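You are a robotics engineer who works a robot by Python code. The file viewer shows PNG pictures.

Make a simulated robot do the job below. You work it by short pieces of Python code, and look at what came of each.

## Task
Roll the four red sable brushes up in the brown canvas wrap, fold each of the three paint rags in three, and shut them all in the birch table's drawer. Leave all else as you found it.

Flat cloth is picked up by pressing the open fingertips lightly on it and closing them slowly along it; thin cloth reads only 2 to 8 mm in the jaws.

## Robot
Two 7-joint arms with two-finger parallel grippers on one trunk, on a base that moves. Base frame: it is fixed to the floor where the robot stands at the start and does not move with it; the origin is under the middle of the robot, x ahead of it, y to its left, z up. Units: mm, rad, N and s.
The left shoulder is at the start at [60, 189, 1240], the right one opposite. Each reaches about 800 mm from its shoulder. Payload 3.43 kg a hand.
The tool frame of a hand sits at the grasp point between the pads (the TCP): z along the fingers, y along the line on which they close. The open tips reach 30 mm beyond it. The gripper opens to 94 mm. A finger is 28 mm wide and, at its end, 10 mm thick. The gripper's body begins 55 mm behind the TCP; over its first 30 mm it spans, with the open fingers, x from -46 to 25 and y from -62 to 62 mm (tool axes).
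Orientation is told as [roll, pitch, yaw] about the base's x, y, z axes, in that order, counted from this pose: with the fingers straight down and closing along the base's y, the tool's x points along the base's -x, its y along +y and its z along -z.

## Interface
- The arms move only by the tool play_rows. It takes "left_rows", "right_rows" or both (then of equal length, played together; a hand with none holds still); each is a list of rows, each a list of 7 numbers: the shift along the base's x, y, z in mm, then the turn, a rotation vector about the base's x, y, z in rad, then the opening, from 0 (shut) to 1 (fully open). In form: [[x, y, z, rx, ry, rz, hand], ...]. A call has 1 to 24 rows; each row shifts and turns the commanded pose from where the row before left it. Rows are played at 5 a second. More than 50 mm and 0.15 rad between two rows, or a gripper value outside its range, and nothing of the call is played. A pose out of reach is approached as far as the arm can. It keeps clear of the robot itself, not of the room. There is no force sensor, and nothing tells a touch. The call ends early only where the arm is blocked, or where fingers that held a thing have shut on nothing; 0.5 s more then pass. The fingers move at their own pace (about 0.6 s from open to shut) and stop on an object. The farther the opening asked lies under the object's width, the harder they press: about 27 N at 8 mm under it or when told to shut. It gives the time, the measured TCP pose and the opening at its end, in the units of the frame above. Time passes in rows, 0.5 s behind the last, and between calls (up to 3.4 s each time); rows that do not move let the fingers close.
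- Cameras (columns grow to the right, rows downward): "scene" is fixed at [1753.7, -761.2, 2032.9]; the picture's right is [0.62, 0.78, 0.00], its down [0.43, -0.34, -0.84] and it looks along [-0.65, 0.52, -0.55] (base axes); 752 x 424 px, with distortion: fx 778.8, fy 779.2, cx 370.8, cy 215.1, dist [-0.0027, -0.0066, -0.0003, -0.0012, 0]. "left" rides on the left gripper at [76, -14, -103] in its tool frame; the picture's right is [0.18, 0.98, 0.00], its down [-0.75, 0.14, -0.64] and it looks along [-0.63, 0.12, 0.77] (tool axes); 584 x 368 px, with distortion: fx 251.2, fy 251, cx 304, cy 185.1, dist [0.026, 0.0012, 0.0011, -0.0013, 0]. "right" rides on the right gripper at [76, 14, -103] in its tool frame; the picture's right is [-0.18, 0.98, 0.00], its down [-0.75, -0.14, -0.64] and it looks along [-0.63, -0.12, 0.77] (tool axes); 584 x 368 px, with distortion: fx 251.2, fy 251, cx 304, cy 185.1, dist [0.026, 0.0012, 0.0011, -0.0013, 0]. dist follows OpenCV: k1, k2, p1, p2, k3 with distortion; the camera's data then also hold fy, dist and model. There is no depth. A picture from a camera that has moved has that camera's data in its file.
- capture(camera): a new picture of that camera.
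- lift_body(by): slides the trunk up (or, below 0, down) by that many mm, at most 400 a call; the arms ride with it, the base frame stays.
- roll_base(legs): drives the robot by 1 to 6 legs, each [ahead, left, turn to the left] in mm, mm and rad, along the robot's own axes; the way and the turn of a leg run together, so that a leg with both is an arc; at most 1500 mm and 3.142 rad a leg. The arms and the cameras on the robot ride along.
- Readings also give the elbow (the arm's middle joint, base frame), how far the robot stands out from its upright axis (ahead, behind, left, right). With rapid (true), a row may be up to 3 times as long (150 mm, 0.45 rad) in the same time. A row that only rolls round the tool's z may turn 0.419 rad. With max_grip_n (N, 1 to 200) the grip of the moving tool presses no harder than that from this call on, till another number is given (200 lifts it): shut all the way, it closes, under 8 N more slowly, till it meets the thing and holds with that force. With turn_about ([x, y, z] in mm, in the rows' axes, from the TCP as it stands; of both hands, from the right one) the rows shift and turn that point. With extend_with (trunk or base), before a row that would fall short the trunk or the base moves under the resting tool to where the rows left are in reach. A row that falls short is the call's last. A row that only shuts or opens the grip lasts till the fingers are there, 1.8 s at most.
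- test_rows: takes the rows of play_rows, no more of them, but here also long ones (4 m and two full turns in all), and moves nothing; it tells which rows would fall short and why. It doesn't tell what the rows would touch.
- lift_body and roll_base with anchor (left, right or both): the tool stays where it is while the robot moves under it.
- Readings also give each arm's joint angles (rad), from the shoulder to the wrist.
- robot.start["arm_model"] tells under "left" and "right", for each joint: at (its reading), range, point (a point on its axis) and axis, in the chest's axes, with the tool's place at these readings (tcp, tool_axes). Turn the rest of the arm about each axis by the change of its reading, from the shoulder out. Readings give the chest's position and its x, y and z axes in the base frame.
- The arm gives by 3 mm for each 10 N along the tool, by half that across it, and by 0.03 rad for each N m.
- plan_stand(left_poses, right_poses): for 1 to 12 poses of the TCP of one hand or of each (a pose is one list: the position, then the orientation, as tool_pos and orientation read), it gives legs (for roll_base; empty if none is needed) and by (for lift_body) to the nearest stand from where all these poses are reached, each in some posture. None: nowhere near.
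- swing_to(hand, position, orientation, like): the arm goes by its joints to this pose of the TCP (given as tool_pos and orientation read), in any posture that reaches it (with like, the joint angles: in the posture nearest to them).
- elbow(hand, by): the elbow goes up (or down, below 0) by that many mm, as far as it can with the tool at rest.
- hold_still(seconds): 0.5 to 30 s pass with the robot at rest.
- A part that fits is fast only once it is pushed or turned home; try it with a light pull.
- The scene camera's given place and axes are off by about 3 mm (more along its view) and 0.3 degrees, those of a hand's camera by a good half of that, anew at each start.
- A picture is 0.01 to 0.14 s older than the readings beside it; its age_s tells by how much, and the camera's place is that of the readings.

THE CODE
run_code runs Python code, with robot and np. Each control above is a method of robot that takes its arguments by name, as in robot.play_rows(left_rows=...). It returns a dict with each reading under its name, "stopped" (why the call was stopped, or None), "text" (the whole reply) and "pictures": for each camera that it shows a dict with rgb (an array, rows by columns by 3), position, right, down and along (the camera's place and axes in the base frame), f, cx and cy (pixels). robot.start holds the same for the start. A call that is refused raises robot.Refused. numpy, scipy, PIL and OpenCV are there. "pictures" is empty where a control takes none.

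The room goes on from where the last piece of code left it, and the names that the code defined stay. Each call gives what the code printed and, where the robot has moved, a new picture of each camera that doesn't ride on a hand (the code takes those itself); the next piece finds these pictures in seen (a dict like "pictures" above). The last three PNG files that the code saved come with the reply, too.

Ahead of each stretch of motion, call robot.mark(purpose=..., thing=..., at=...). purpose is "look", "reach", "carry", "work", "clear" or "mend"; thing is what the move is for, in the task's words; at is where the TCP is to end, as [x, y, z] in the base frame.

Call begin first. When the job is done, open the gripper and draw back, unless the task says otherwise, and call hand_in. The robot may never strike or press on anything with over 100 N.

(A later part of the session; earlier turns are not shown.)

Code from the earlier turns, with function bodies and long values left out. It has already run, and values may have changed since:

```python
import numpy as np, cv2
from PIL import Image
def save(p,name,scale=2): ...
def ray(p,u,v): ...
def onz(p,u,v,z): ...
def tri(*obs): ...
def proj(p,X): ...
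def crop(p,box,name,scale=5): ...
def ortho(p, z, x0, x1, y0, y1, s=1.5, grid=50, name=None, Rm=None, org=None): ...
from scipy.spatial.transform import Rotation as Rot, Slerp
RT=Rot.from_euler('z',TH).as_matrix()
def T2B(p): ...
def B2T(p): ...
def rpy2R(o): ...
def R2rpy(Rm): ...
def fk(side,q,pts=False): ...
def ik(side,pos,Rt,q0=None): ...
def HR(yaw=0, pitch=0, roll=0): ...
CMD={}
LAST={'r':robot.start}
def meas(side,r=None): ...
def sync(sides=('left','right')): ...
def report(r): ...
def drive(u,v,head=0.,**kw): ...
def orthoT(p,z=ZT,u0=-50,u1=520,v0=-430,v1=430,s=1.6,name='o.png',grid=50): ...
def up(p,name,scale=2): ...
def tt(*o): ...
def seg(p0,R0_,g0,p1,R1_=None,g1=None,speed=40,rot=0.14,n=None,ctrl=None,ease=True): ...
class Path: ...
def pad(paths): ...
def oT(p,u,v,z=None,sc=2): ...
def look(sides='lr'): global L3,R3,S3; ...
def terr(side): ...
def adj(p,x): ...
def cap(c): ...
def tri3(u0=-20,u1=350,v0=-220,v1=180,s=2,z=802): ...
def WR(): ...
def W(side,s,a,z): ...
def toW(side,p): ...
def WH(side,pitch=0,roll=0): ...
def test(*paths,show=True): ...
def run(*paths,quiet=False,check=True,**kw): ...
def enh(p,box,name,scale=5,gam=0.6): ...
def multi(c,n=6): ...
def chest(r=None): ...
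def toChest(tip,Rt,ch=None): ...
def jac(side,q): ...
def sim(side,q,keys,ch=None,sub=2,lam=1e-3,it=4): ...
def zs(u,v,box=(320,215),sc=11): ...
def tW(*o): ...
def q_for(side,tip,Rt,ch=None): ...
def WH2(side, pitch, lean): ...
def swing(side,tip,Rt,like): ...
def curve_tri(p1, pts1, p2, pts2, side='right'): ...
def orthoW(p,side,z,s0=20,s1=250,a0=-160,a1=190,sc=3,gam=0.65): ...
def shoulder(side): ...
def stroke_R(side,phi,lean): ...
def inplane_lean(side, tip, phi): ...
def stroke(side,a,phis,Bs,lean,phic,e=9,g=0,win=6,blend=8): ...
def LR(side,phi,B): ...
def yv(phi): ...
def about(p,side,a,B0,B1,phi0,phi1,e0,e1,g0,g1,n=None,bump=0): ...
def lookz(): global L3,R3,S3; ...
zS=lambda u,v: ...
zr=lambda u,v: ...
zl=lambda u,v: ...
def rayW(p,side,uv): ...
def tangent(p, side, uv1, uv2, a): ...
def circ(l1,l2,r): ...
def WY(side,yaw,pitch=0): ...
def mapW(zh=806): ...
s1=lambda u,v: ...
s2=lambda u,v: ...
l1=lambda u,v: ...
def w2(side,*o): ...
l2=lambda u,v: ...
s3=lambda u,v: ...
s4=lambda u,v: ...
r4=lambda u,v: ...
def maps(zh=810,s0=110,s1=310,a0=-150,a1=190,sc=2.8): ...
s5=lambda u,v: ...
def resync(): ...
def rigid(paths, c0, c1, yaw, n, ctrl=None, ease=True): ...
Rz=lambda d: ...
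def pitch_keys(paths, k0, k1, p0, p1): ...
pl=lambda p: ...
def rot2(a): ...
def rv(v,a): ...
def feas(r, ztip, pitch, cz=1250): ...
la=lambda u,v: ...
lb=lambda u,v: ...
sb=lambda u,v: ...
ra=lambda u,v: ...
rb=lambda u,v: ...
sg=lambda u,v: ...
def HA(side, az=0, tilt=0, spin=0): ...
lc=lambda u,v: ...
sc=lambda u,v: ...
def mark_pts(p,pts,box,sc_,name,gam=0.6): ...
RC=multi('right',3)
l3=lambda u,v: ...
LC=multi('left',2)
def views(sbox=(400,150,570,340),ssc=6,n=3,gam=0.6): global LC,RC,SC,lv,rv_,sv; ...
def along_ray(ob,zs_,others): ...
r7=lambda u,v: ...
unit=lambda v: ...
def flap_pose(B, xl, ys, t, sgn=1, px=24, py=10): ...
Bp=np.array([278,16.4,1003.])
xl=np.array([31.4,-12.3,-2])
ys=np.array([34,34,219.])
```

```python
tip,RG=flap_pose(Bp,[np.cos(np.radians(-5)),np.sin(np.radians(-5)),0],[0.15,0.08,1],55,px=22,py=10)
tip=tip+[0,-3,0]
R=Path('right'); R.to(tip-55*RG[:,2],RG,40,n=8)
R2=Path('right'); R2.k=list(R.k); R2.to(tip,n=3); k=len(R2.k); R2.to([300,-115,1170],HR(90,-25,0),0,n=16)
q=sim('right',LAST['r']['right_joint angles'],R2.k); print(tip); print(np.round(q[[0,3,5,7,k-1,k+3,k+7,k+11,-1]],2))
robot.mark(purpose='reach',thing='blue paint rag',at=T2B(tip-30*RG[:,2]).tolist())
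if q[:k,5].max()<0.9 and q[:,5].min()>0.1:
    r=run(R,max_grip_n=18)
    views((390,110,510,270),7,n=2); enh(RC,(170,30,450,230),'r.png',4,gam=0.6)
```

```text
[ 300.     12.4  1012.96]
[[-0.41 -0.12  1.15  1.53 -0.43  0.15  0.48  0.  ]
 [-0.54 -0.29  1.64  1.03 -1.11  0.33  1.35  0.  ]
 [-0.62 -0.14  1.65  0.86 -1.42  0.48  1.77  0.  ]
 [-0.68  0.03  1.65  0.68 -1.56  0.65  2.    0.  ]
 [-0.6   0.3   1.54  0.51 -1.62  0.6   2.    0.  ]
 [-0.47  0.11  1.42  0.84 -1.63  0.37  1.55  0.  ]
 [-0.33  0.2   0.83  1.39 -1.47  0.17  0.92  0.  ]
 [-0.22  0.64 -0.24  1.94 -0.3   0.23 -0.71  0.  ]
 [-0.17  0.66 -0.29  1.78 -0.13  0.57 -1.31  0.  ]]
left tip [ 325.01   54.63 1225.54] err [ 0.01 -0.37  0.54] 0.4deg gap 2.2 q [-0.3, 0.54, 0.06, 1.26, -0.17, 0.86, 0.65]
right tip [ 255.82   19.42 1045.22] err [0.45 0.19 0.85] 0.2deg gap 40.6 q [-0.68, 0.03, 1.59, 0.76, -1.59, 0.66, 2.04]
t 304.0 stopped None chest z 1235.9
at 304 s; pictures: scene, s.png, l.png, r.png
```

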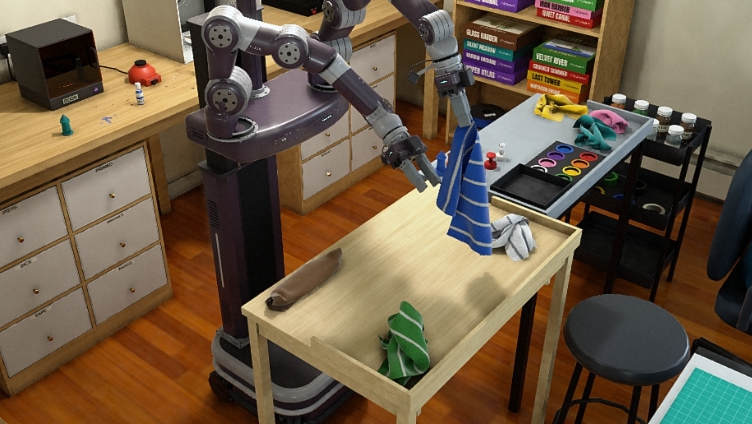

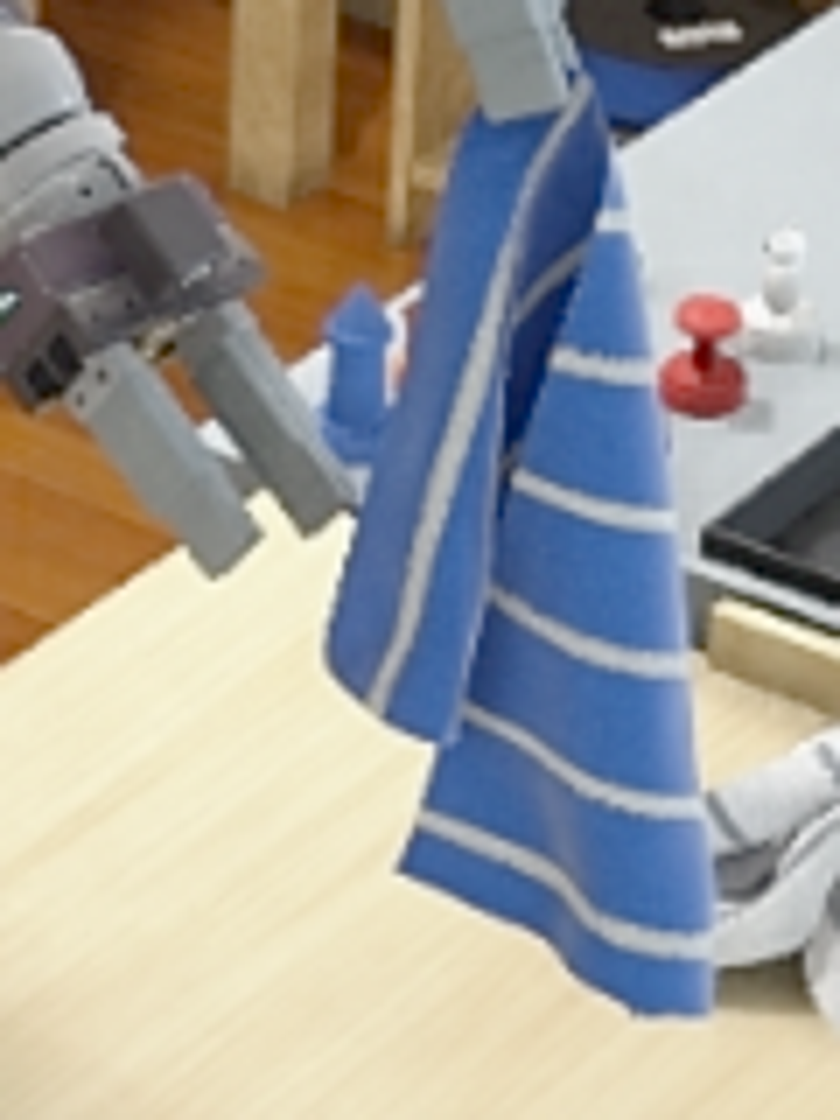

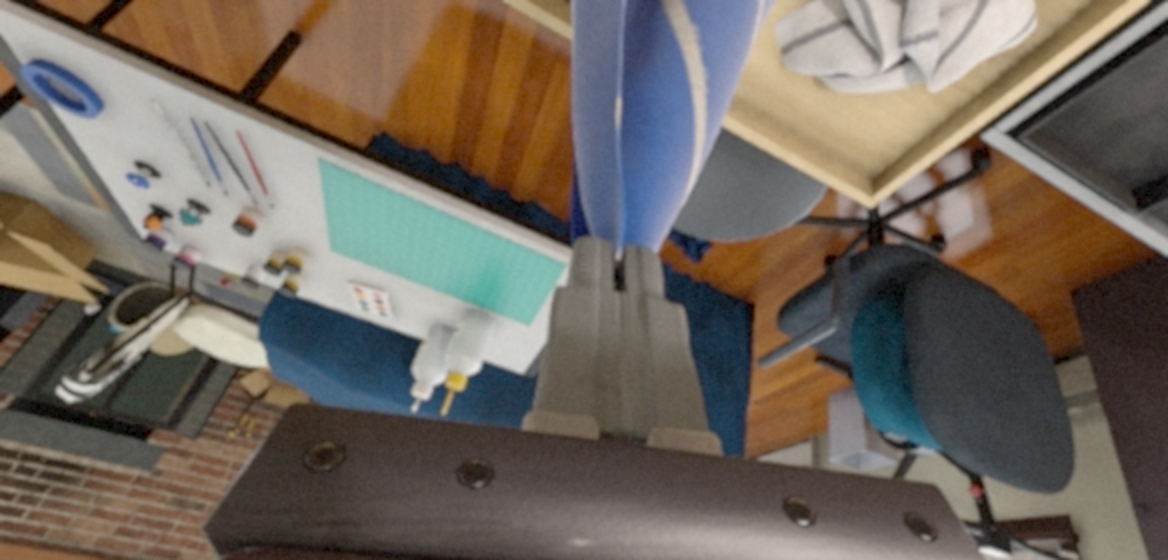

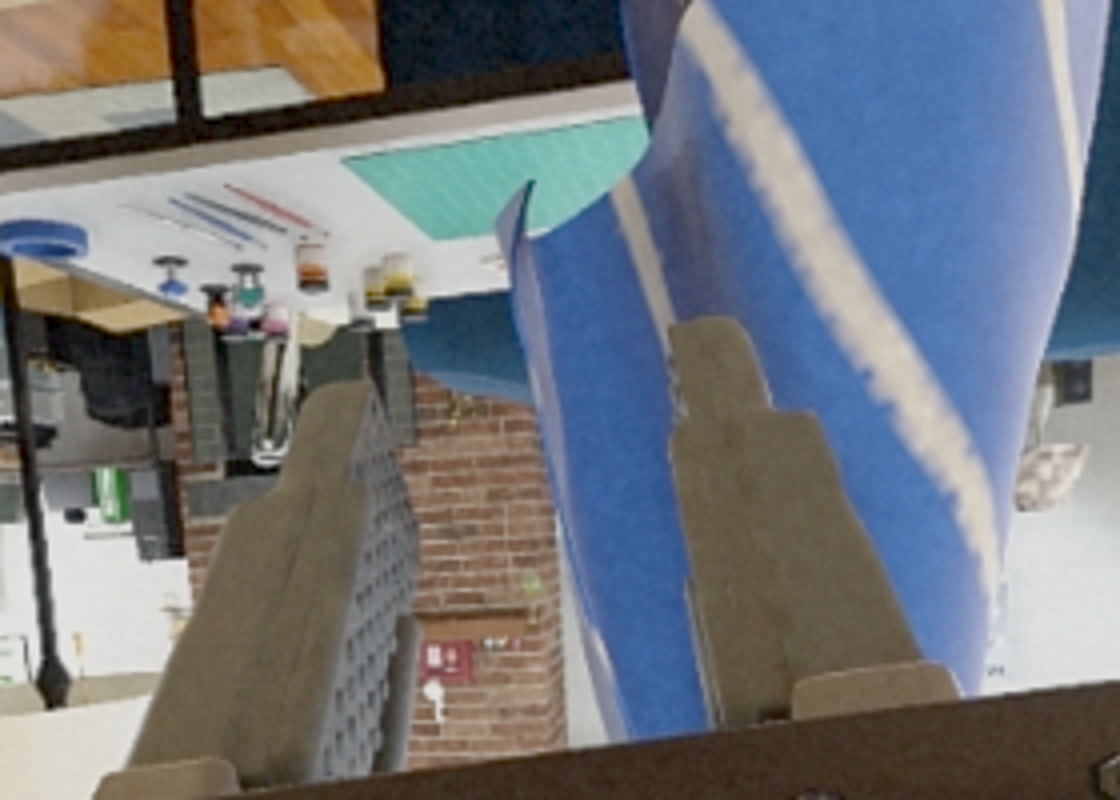

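```python
b2=tt(sv(324,662),(RC,*zs(532,182,(170,30),4))); print(b2)
tip2=tip+(b2[0]-Bp)*np.array([1,1,1])
R=Path('right'); R.to(tip2,n=4).grip(0,4).wait(1)
try: r=run(R,max_grip_n=18)
except RuntimeError: pass
views((390,110,510,270),7,n=2); enh(RC,(170,30,450,230),'r.png',4,gam=0.6)
```

```text
(array([ 277.02,   18.33, 1001.37]), [1.4, 1.4])
left tip [ 324.99   54.53 1225.44] err [-0.01 -0.47  0.44] 0.4deg gap 2.2 q [-0.3, 0.54, 0.07, 1.27, -0.17, 0.85, 0.65]
right tip [ 299.79   13.63 1012.35] err [ 0.77 -0.71  1.03] 0.3deg gap 5.8 q [-0.6, 0.32, 1.41, 0.69, -1.71, 0.6, 2.12]
t 307.9 stopped None chest z 1239.9
at 309 s; pictures: scene, s.png, l.png, r.png
```

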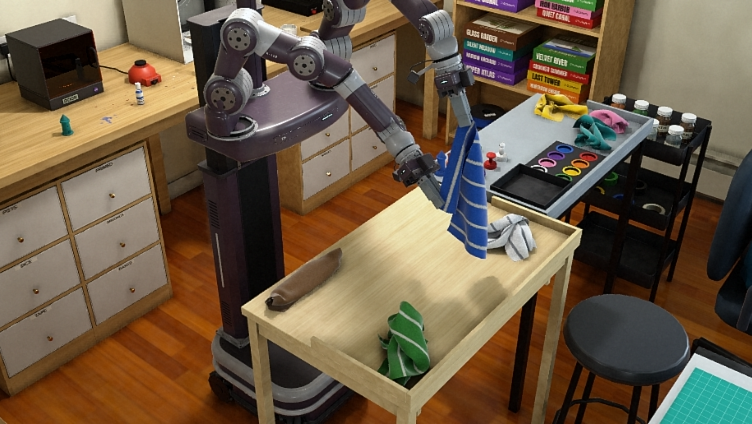

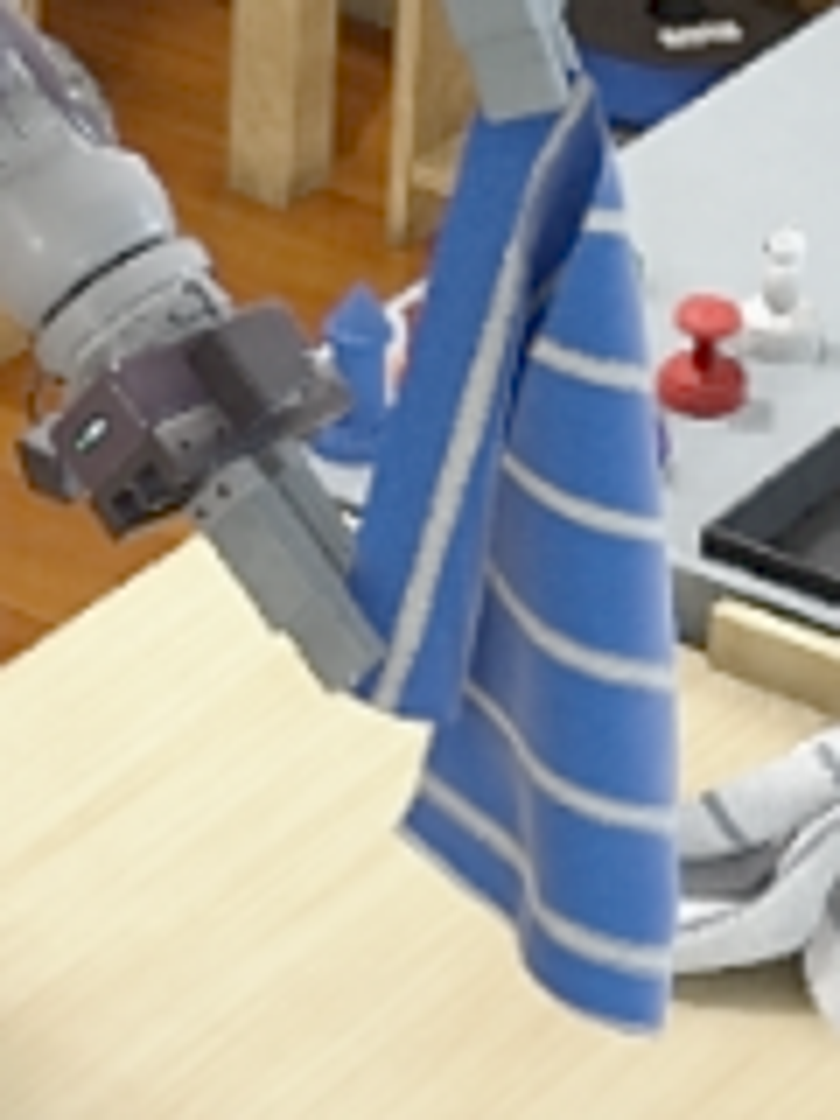

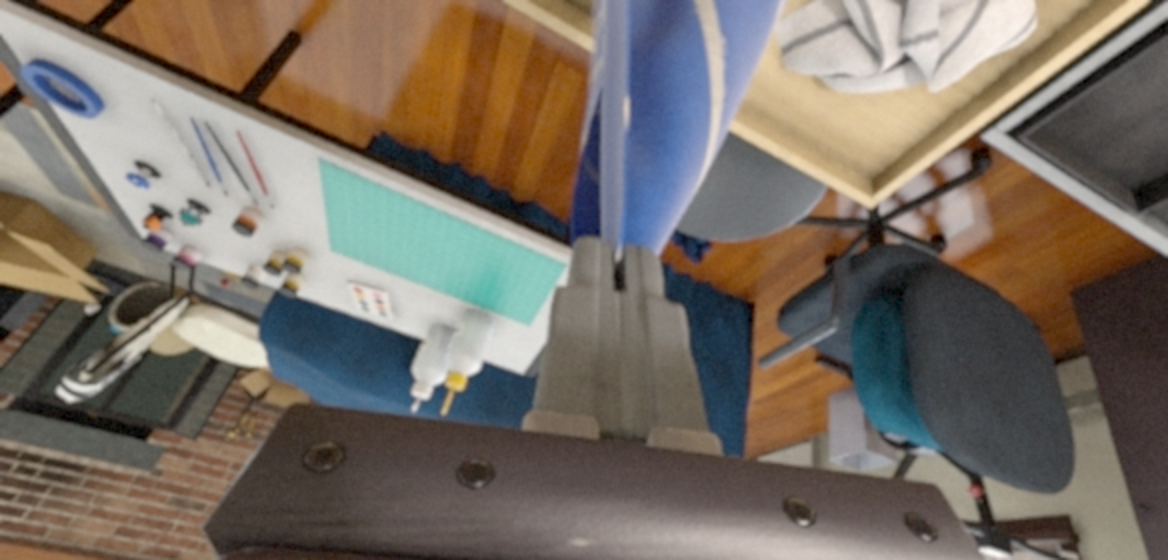

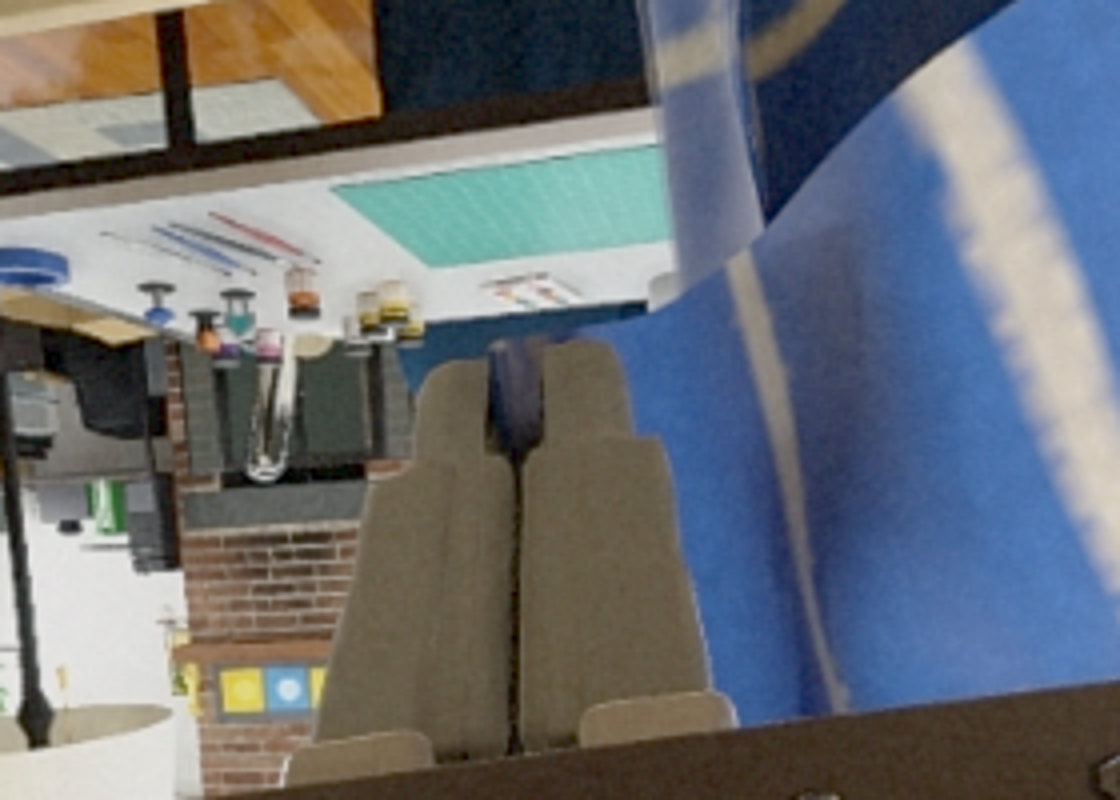

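```python
pL0,RL0=CMD['left'][0],CMD['left'][1]; pR0,RR0=CMD['right']
def two_hand(L,R,c1,d1,RL1,RR1,n,ctrl=None,dip=0):
    # centre follows a bezier; the vector right->left is slerped, its length blended
    pl,Rl,gl=L.cur; pr,Rr,gr=R.cur; c0=(pl+pr)/2; d0=pl-pr; d1=np.array(d1,float)
    cs=seg(c0,Rl,gl,c1,RL1,gl,n=n,ctrl=ctrl); rs=seg(c0,Rr,gr,c1,RR1,gr,n=n,ctrl=ctrl)
    ax=np.cross(unit(d0),unit(d1)); ang=np.arctan2(np.linalg.norm(ax),unit(d0)@unit(d1)); ax=unit(ax) if ang>1e-6 else np.array([0,0,1.])
    for i in range(n):
        f=(i+1)/n; ln=np.linalg.norm(d0)*(1-f)+np.linalg.norm(d1)*f-dip*np.sin(np.pi*f)
        d=Rot.from_rotvec(ax*ang*f).apply(unit(d0))*ln
        L.k.append((cs[i][0]+d/2,cs[i][1],gl)); R.k.append((cs[i][0]-d/2,rs[i][1],gr))
L=Path('left'); R=Path('right')
RL1=HR(90,-22,-20); RR1=HR(90,-22,-10)
two_hand(L,R,[255,60,1165],[0,200,0],RL1,RR1,16,ctrl=[[290,40,1165]],dip=20)
print(test(L,R))
for s,P in (('left',L),('right',R)):
    print(s); print(np.round(sim(s,LAST['r'][s+'_joint angles'],P.k)[[0,4,8,12,-1]],2))
```

```text
every row is in reach
True
left
[[-0.26  0.54  0.07  1.28 -0.12  0.85  0.67  0.  ]
 [-0.16  0.49  0.09  1.35  0.04  0.84  0.83  0.  ]
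 [-0.06  0.41  0.13  1.46  0.22  0.79  0.97  0.  ]
 [ 0.04  0.34  0.19  1.59  0.44  0.71  1.04  0.  ]
 [ 0.11  0.3   0.25  1.68  0.64  0.64  1.06  0.  ]]
right
[[-0.57  0.27  1.4   0.76 -1.72  0.55  2.01  0.  ]
 [-0.46  0.18  1.1   1.16 -1.61  0.35  1.43  0.  ]
 [-0.41  0.4   0.38  1.66 -1.12  0.29  0.51  0.  ]
 [-0.42  0.51  0.03  1.74 -0.56  0.52 -0.46  0.  ]
 [-0.44  0.54 -0.04  1.65 -0.46  0.76 -0.86  0.  ]]
at 311 s; pictures: scene
```

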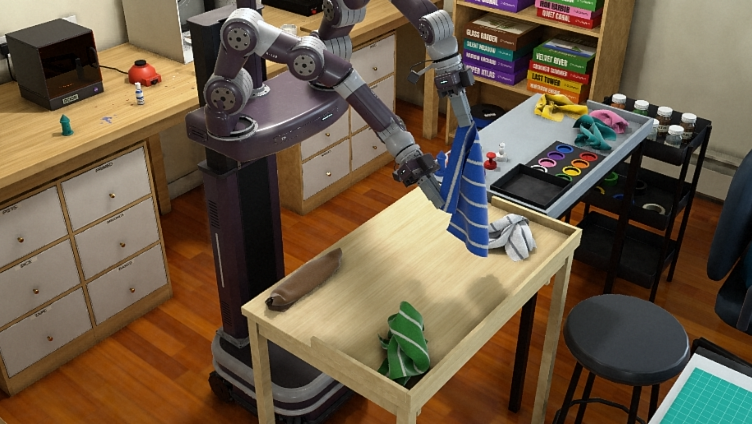

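```python
robot.mark(purpose='work',thing='blue paint rag',at=T2B([255,-40,1195]).tolist())
r=run(L,R,max_grip_n=18)
views((370,90,520,290),6,n=1)
```

```text
left tip [ 255.98  160.16 1165.34] err [0.98 0.16 0.34] 0.3deg gap 2.4 q [0.11, 0.26, 0.33, 1.63, 0.63, 0.66, 1.08]
right tip [ 255.74  -39.91 1165.61] err [0.74 0.09 0.61] 0.3deg gap 6.0 q [-0.44, 0.53, -0.03, 1.66, -0.46, 0.75, -0.87]
t 314.6 stopped None chest z 1239.1
at 315 s; pictures: scene, s.png, r.png, l.png
```

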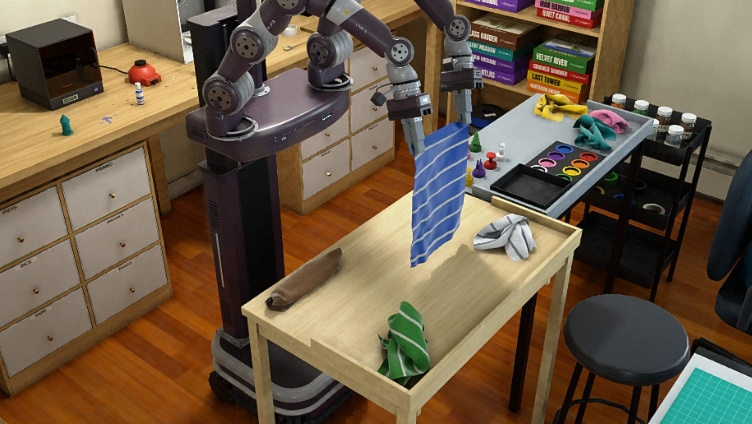

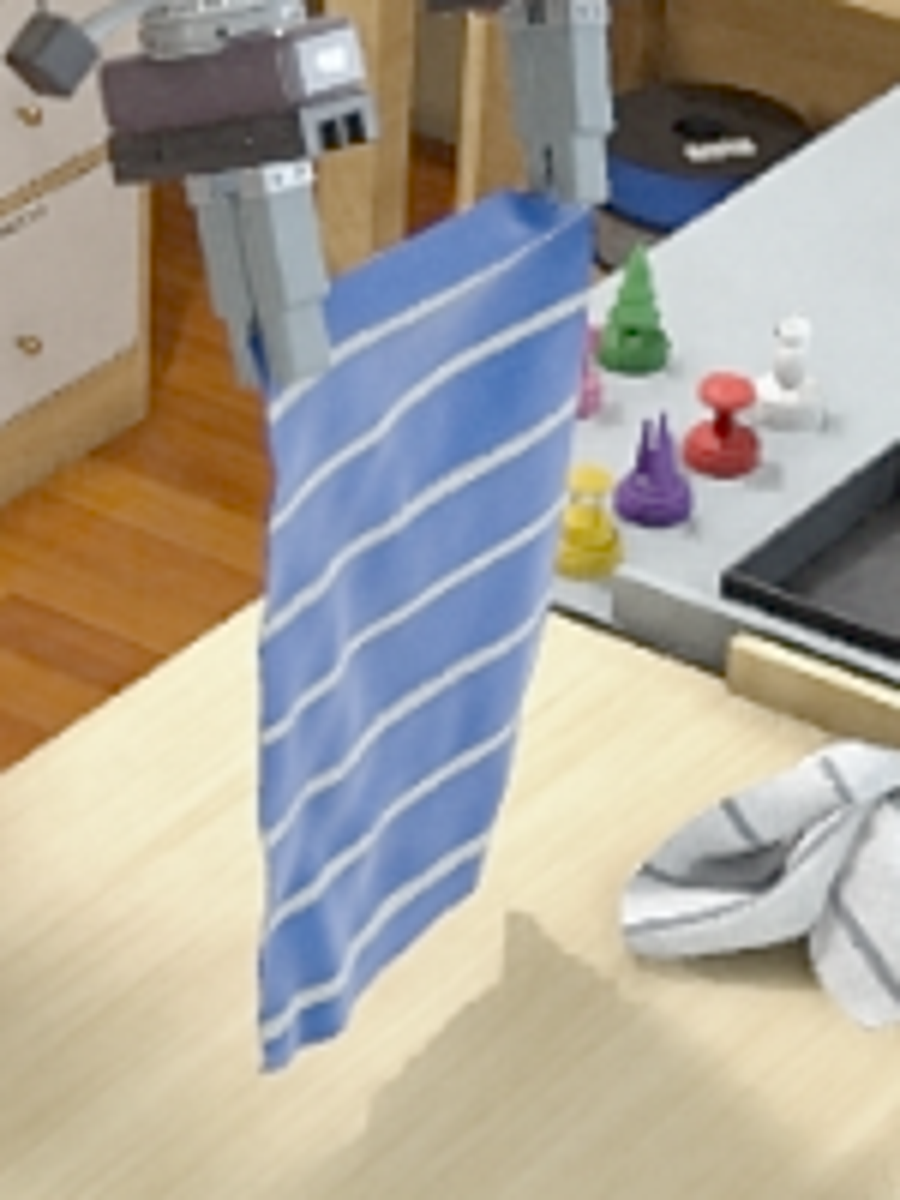

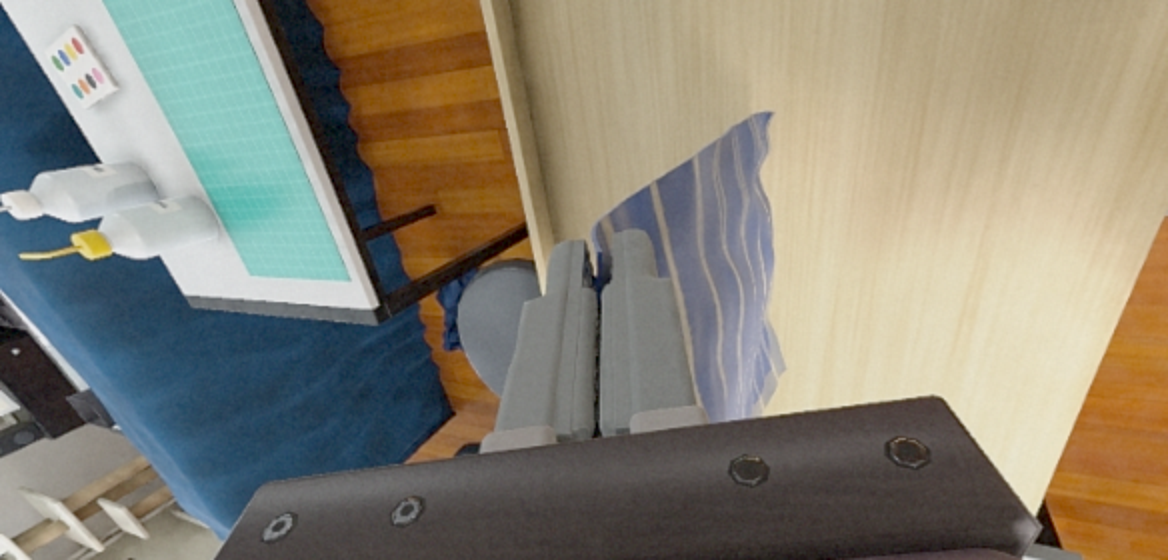

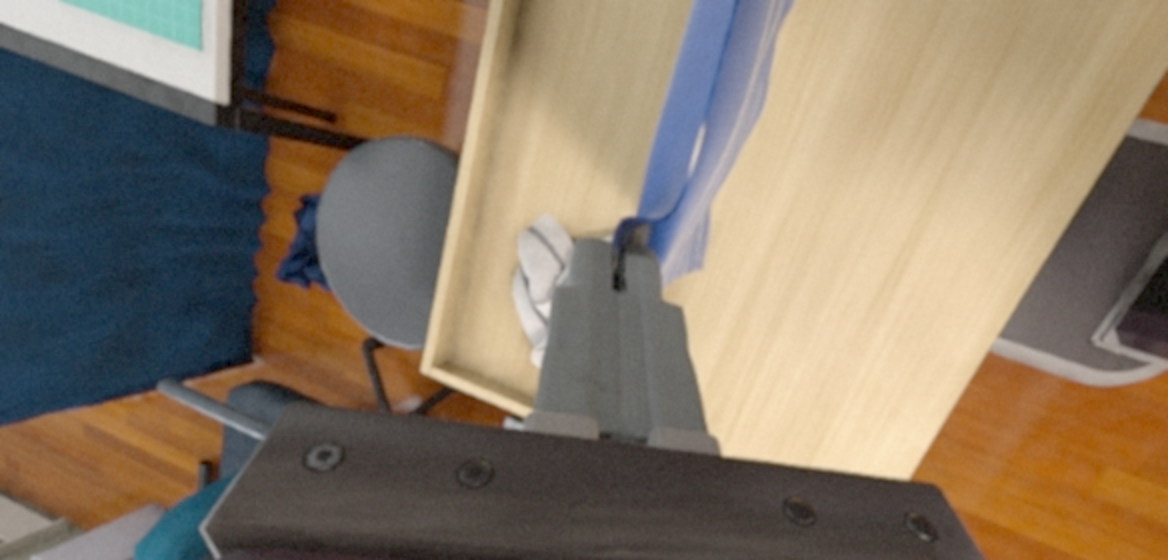

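```python
views((370,90,520,290),6,n=2)
def on_u(ob,u):
    o,d=ray(*ob); o=B2T(o); d=RT.T@d; return o+d*(u-o[0])/d[0]
print('bottom right',tt(sv(265,1072),rv_(773,112)))
for nm,pts in (('right edge',[(272,412),(274,525),(264,635),(264,740),(270,842),(266,928),(263,1032),(265,1072)]),('left edge',[(585,207),(585,297),(572,408),(562,505),(545,615),(515,732),(487,845),(476,888)])):
    print(nm,[tuple(np.round(on_u(sv(*p),262)[1:])) for p in pts])
```

```text
bottom right (array([257.89, -45.3 , 831.46]), [3.5, 3.5])
right edge [(np.float64(-54.0), np.float64(1159.0)), (np.float64(-51.0), np.float64(1106.0)), (np.float64(-55.0), np.float64(1058.0)), (np.float64(-53.0), np.float64(1007.0)), (np.float64(-47.0), np.float64(953.0)), (np.float64(-48.0), np.float64(911.0)), (np.float64(-48.0), np.float64(857.0)), (np.float64(-45.0), np.float64(834.0))]
left edge [(np.float64(167.0), np.float64(1161.0)), (np.float64(172.0), np.float64(1117.0)), (np.float64(168.0), np.float64(1065.0)), (np.float64(165.0), np.float64(1018.0)), (np.float64(157.0), np.float64(966.0)), (np.float64(138.0), np.float64(914.0)), (np.float64(121.0), np.float64(863.0)), (np.float64(114.0), np.float64(843.0))]
at 317 s; pictures: s.png, r.png, l.png
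```

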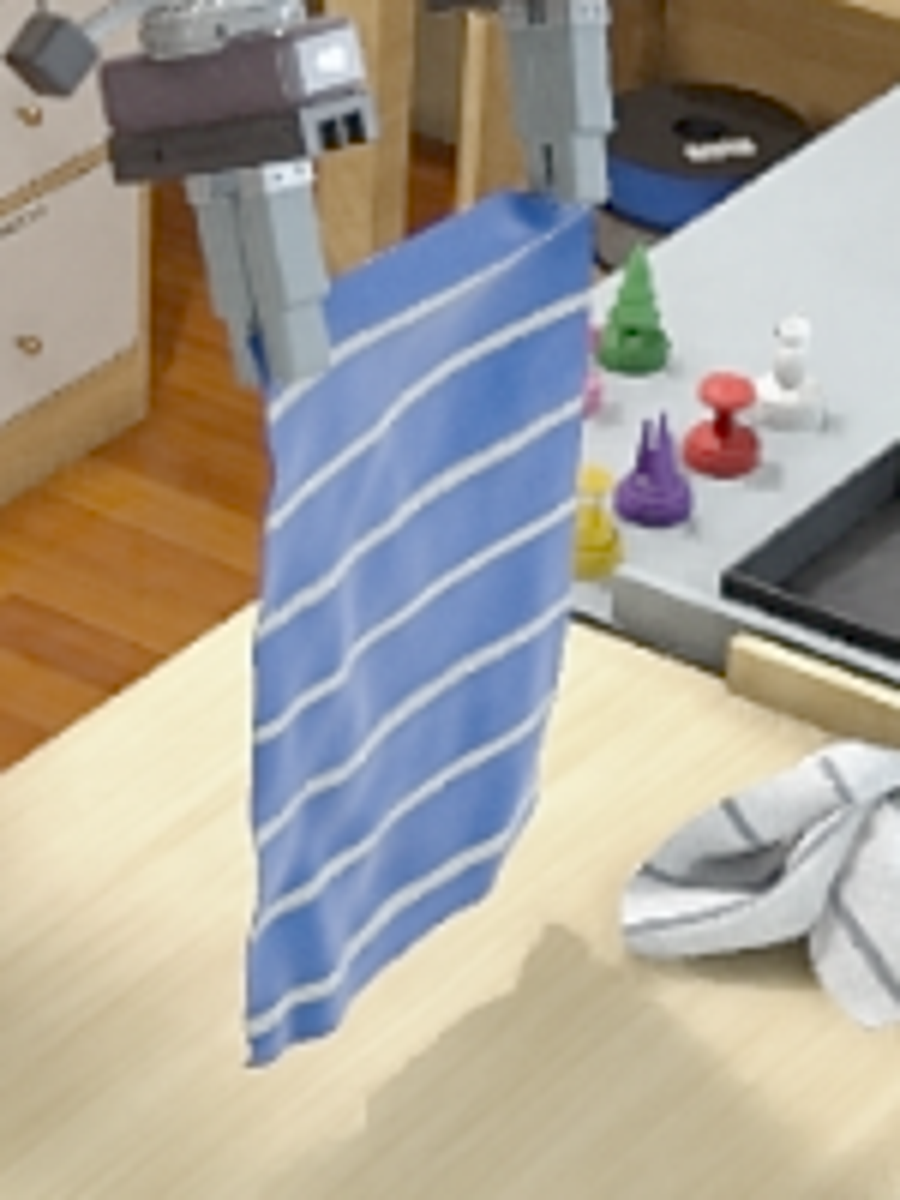

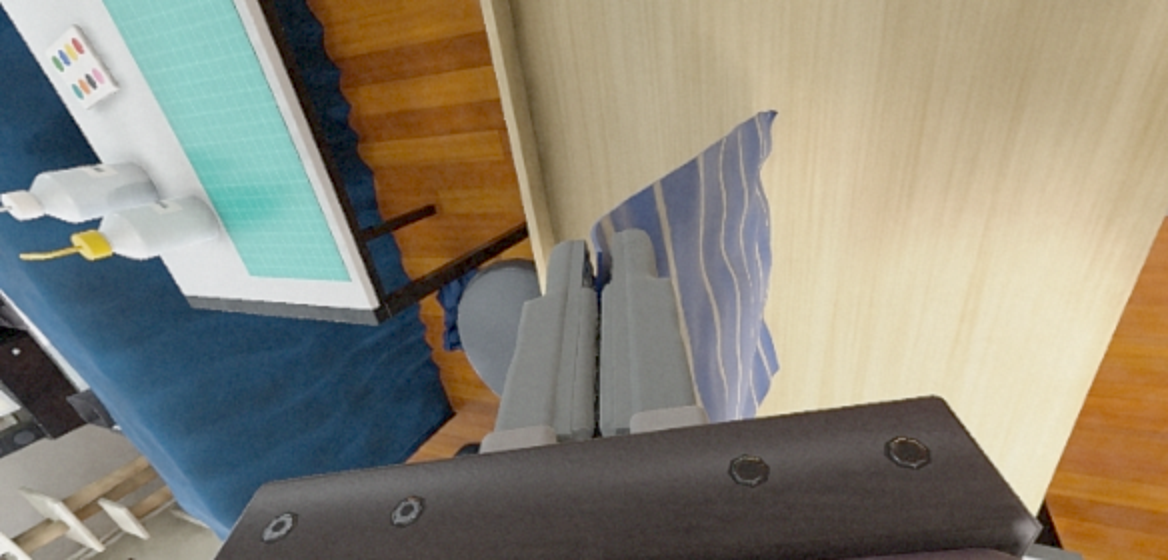

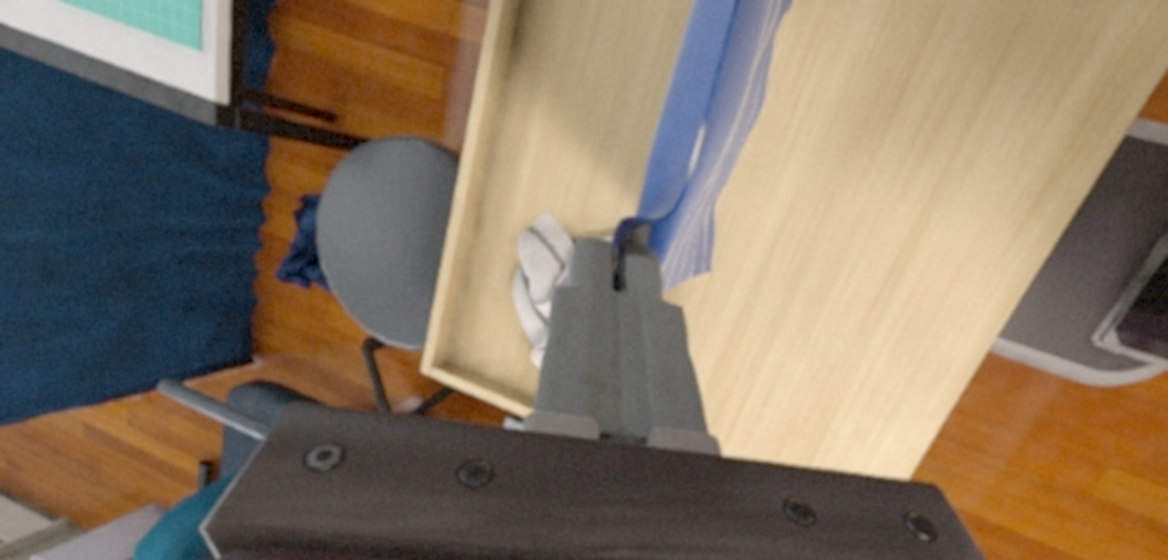

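```python
import time
def zsim(paths,Lg,Lh=332.,N=34,mu=0.6,muc=0.6,th=3.0,speed=110.,dt=4e-4,ang=None,release=True,extra=22.):
    # paths: (M,K,2) waypoints of the fingertip (x along first lay, z above table); returns snapshots at each waypoint
    paths=np.array(paths,float); M,K,_=paths.shape; Lg=np.array(Lg,float)*np.ones(M); mu=np.array(mu)*np.ones(M)
    ds=Lh/(N-1); ne=int(round(extra/ds)); NT=N+ne; g=9810.; B=(g*Lg**3)[:,None,None]; EA=6e7
    ang=np.zeros(K) if ang is None else np.radians(ang)
    X=np.zeros((M,NT,2)); X[:,:,0]=paths[:,0,0][:,None]; X[:,:,1]=paths[:,0,1][:,None]-(np.arange(NT)-ne)*ds
    V=np.zeros_like(X); out=[]; idx=np.arange(NT); far=(np.abs(idx[:,None]-(idx[None,:-1]+.5))>2.)
    kc=4e5
    def step(X,V,hold,it,st):
        E=X[:,1:]-X[:,:-1]; l=np.linalg.norm(E,axis=2,keepdims=True); t=E/l
        f=EA*(l/ds-1)*t/ds; A=np.zeros_like(X); A[:,:-1]+=f; A[:,1:]-=f
        c=(t[:,1:]-t[:,:-1])*B/ds**3; A[:,:-2]-=c; A[:,1:-1]+=2*c; A[:,2:]-=c
        A[:,:,1]-=g; A-=6*V
        dv=V[:,1:]-V[:,:-1]; A[:,:-1]+=250*dv; A[:,1:]-=250*dv
        fn=np.maximum(0,kc*(th/2-X[:,:,1])-300*V[:,:,1])*(X[:,:,1]<th/2); A[:,:,1]+=fn
        if it%25==0:
            Dm=X[:,:,None]-(X[:,None,:-1]+E[:,None]/2); st['p']=np.nonzero(((Dm**2).sum(3)<(ds/2+th+3)**2)&far)
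        m,i,j=st['p']
        if len(m):
            d=X[m,i]-X[m,j]; s=(d*t[m,j]).sum(1)/l[m,j,0]; ok=(s>-.05)&(s<1.05); s=np.clip(s,0,1)[:,None]; d=d-s*E[m,j]; dist=np.linalg.norm(d,axis=1,keepdims=True)+1e-9; nn=d/dist
            fc=0.5*kc*np.maximum(0,th-dist)*ok[:,None]; vr=V[m,i]-(1-s)*V[m,j]-s*V[m,j+1]; vt=vr-(vr*nn).sum(1,keepdims=True)*nn
            F=fc*nn-np.minimum(muc*fc/(np.linalg.norm(vt,axis=1,keepdims=True)+1e-6),0.3/dt)*vt
            np.add.at(A,(m,i),F); np.add.at(A,(m,j),-(1-s)*F); np.add.at(A,(m,j+1),-s*F)
        V=V+dt*A; V[:,:,0]=np.sign(V[:,:,0])*np.maximum(0,np.abs(V[:,:,0])-mu[:,None]*fn*dt)
        Xn=X+dt*V
        if hold is not None:
            p,a=hold; Xn[:,:ne+1]=p[:,None]+(ne-np.arange(ne+1))[None,:,None]*ds*np.array([np.sin(a),np.cos(a)]); V[:,:ne+1]=(Xn[:,:ne+1]-X[:,:ne+1])/dt
        return Xn,V
    st={}
    for k in range(1,K):
        n=int(np.linalg.norm(paths[:,k]-paths[:,k-1],axis=1).max()/speed/dt)+1
        for it in range(n):
            f=(it+1)/n; X,V=step(X,V,(paths[:,k-1]*(1-f)+paths[:,k]*f,ang[k-1]*(1-f)+ang[k]*f),it,st)
        out.append(X.copy())
    if release:
        for it in range(int(0.6/dt)): X,V=step(X,V,None,it,st)
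        out.append(X.copy())
    return np.array(out),ds
def zplot(out,name='z.png',sc=1.3,x0=-70,x1=190,z1=260):
    K,M=out.shape[:2]; w=int((x1-x0)*sc); h=int(z1*sc); nc=min(M,4); nr=int(np.ceil(M/nc)); im=np.full((h*nr,w*nc,3),255,np.uint8)
    cols=[(150,150,150),(0,150,0),(0,0,255),(200,150,0),(150,0,150),(0,170,170),(90,90,90)]
    for m in range(M):
        ox=(m%nc)*w; oy=(m//nc)*h
        for gx in range(-50,x1,50): cv2.line(im,(ox+int((gx-x0)*sc),oy),(ox+int((gx-x0)*sc),oy+h),(225,225,225),1)
        for k in range(K):
            P=np.stack([ox+(out[k,m,:,0]-x0)*sc,oy+h-8-np.minimum(out[k,m,:,1],z1-8)*sc],1).astype(np.int32); cv2.polylines(im,[P],False,(255,0,0) if k==K-1 else cols[k%7],2 if k==K-1 else 1,cv2.LINE_AA)
    Image.fromarray(im).save(name)
def zscore(X,ds):
    x=X[::-1,0]; s=np.arange(len(x))*ds; n=len(x); i1=np.argmax(x[:n*55//100]); i2=i1+np.argmin(x[i1:n*88//100])
    return 'bot edge %.0f fold1 %.0f fold2 %.0f top edge %.0f | lengths %.0f %.0f %.0f | h %.0f'%(x[0],x[i1],x[i2],x[-1],s[i1],s[i2]-s[i1],s[-1]-s[i2],X[:,1].max())
t0=time.time()
base=[[-25,340],[115,222],[-5,105],[92,18]]
out,ds=zsim([base]*4,[12,17,22,28],ang=[0,15,10,25]); print(time.time()-t0)
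for m in range(4): print(zscore(out[-1,m],ds))
zplot(out)
```

```text
1.5480718612670898
bot edge -25 fold1 126 fold2 21 top edge 111 | lengths 151 111 91 | h 13
bot edge -25 fold1 126 fold2 19 top edge 109 | lengths 151 111 91 | h 11
bot edge -25 fold1 116 fold2 17 top edge 113 | lengths 151 101 101 | h 17
bot edge -25 fold1 123 fold2 28 top edge 108 | lengths 151 111 91 | h 30
at 317 s; pictures: z.png
```

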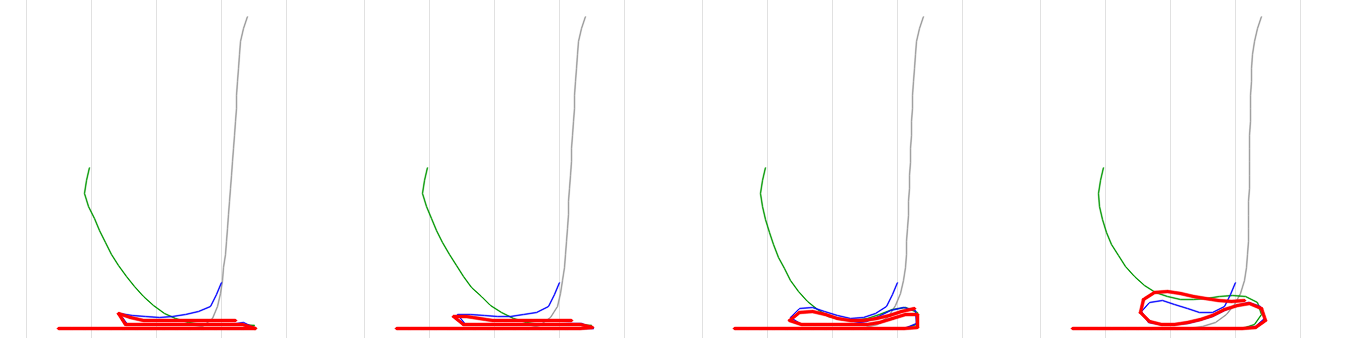

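```python
def zsum(X,ds):
    # upsample for finer fold location
    from scipy.interpolate import CubicSpline
    s=np.arange(len(X))*ds; ss=np.linspace(0,s[-1],400); x=CubicSpline(s,X[::-1,0])(ss)
    i1=np.argmax(x[:220]); i2=i1+np.argmin(x[i1:360]); return np.array([x[0],x[i1],x[i2],x[-1],ss[i1],ss[i2]-ss[i1],ss[-1]-ss[i2]])
cands=[]
for x1,z1 in ((110,250),(125,255),(100,245)):
    for x2,z2 in ((-25,130),(-40,135),(-20,145)):
        cands.append([[-20,340],[x1,z1],[x2,z2],[100,18]])
res={}
for Lg_,mu_ in ((16,.6),(24,.6),(30,.6),(24,.3)):
    out,ds=zsim(cands,Lg_,mu=mu_,ang=[0,15,10,25],speed=70)
    res[Lg_,mu_]=[zsum(out[-1,m],ds) for m in range(len(cands))]
for m,c in enumerate(cands):
    print(c[1:3]); 
    for k in res: print('    ',k,np.round(res[k][m]))
```

```text
[[110, 250], [-25, 130]]
     (16, 0.6) [-13.  87.  -2. 118. 141.  90. 121.]
     (24, 0.6) [-18. 103.  -1. 114. 121. 109. 122.]
     (30, 0.6) [-18. 113.  19. 116. 137. 110. 105.]
     (24, 0.3) [  4. 104.  19. 120. 151.  91. 110.]
[[110, 250], [-40, 135]]
     (16, 0.6) [-13.  77. -12. 118. 131.  91. 131.]
     (24, 0.6) [-18.  93. -11. 115. 110. 109. 132.]
     (30, 0.6) [-18. 104.  12. 118. 127. 108. 117.]
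     (24, 0.3) [  4. 103.  21. 126. 151.  88. 113.]
[[110, 250], [-20, 145]]
     (16, 0.6) [-13.  87.  -2. 118. 141.  90. 121.]
     (24, 0.6) [-18. 103.   0. 115. 121. 109. 123.]
     (30, 0.6) [-17. 119.  24. 115. 141. 111. 100.]
     (24, 0.3) [  4. 105.  21. 125. 151.  90. 111.]
[[125, 255], [-25, 130]]
     (16, 0.6) [-11. 101.   1. 121. 131. 101. 121.]
     (24, 0.6) [-13. 107.   6. 122. 121. 108. 124.]
     (30, 0.6) [-10. 115.  18. 117. 131. 113. 109.]
     (24, 0.3) [-16. 104.   0. 115. 121. 109. 122.]
[[125, 255], [-40, 135]]
     (16, 0.6) [-11. 100.   0. 120. 131. 101. 121.]
     (24, 0.6) [-13.  97.  -4. 122. 110. 109. 133.]
     (30, 0.6) [-10. 106.  10. 120. 121. 111. 120.]
     (24, 0.3) [-17.  93.  -9. 115. 111. 109. 131.]
[[125, 255], [-20, 145]]
     (16, 0.6) [-11. 101.   1. 121. 131. 101. 121.]
     (24, 0.6) [-13. 107.   6. 123. 121. 107. 124.]
     (30, 0.6) [-10. 117.  18. 115. 132. 114. 106.]
     (24, 0.3) [-13. 107.   7. 123. 121. 107. 124.]
[[100, 245], [-25, 130]]
     (16, 0.6) [-20. 111.  10. 122. 131. 104. 117.]
     (24, 0.6) [-34.  96.   5. 115. 131. 101. 119.]
     (30, 0.6) [-20. 112. 102.  67. 193. 124.  35.]
     (24, 0.3) [ -1.  99.  23. 125. 161.  82. 109.]
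[[100, 245], [-40, 135]]
     (16, 0.6) [-20. 101.  -0. 122. 121. 104. 127.]
     (24, 0.6) [-34.  86.  -8. 117. 121. 100. 131.]
     (30, 0.6) [-20. 111. 102.  67. 193. 124.  35.]
     (24, 0.3) [ -1.  89.  12. 123. 151.  82. 119.]
[[100, 245], [-20, 145]]
     (16, 0.6) [-20. 101.  -0. 122. 121. 103. 128.]
     (24, 0.6) [-32.  99.   2. 115. 131. 101. 120.]
     (30, 0.6) [-20. 112. 102.  67. 193. 124.  35.]
     (24, 0.3) [  0. 100.  23. 123. 161.  83. 109.]
at 317 s; pictures: none, as the robot has not moved
```

```python
L=Path('left'); R=Path('right')
RL1=HR(90,-22,-18); RR1=HR(90,-22,-10)
two_hand(L,R,[300,60,1158],[3,211,-4],RL1,RR1,5)
robot.mark(purpose='carry',thing='blue paint rag',at=T2B([167,100,1185]).tolist())
r=run(L,R,max_grip_n=18,quiet=True)
r=drive(-420,146)
resync()
views((370,70,520,270),6,n=1)
```

```text
left tip [ 167.43  313.81 1156.58] err [0. 0. 0.] 0.0deg gap 2.4 q [0.09, 0.43, 0.27, 1.46, 0.53, 0.69, 1.18]
right tip [ 165.46  103.57 1160.93] err [0. 0. 0.] 0.0deg gap 6.0 q [-0.39, 0.66, -0.06, 1.48, -0.41, 0.8, -0.97]
t 320.3 stopped None chest z 1239.2
robot T [-420.52  146.74    0.  ] 0.008
at 321 s; pictures: scene, s.png, r.png, l.png
```

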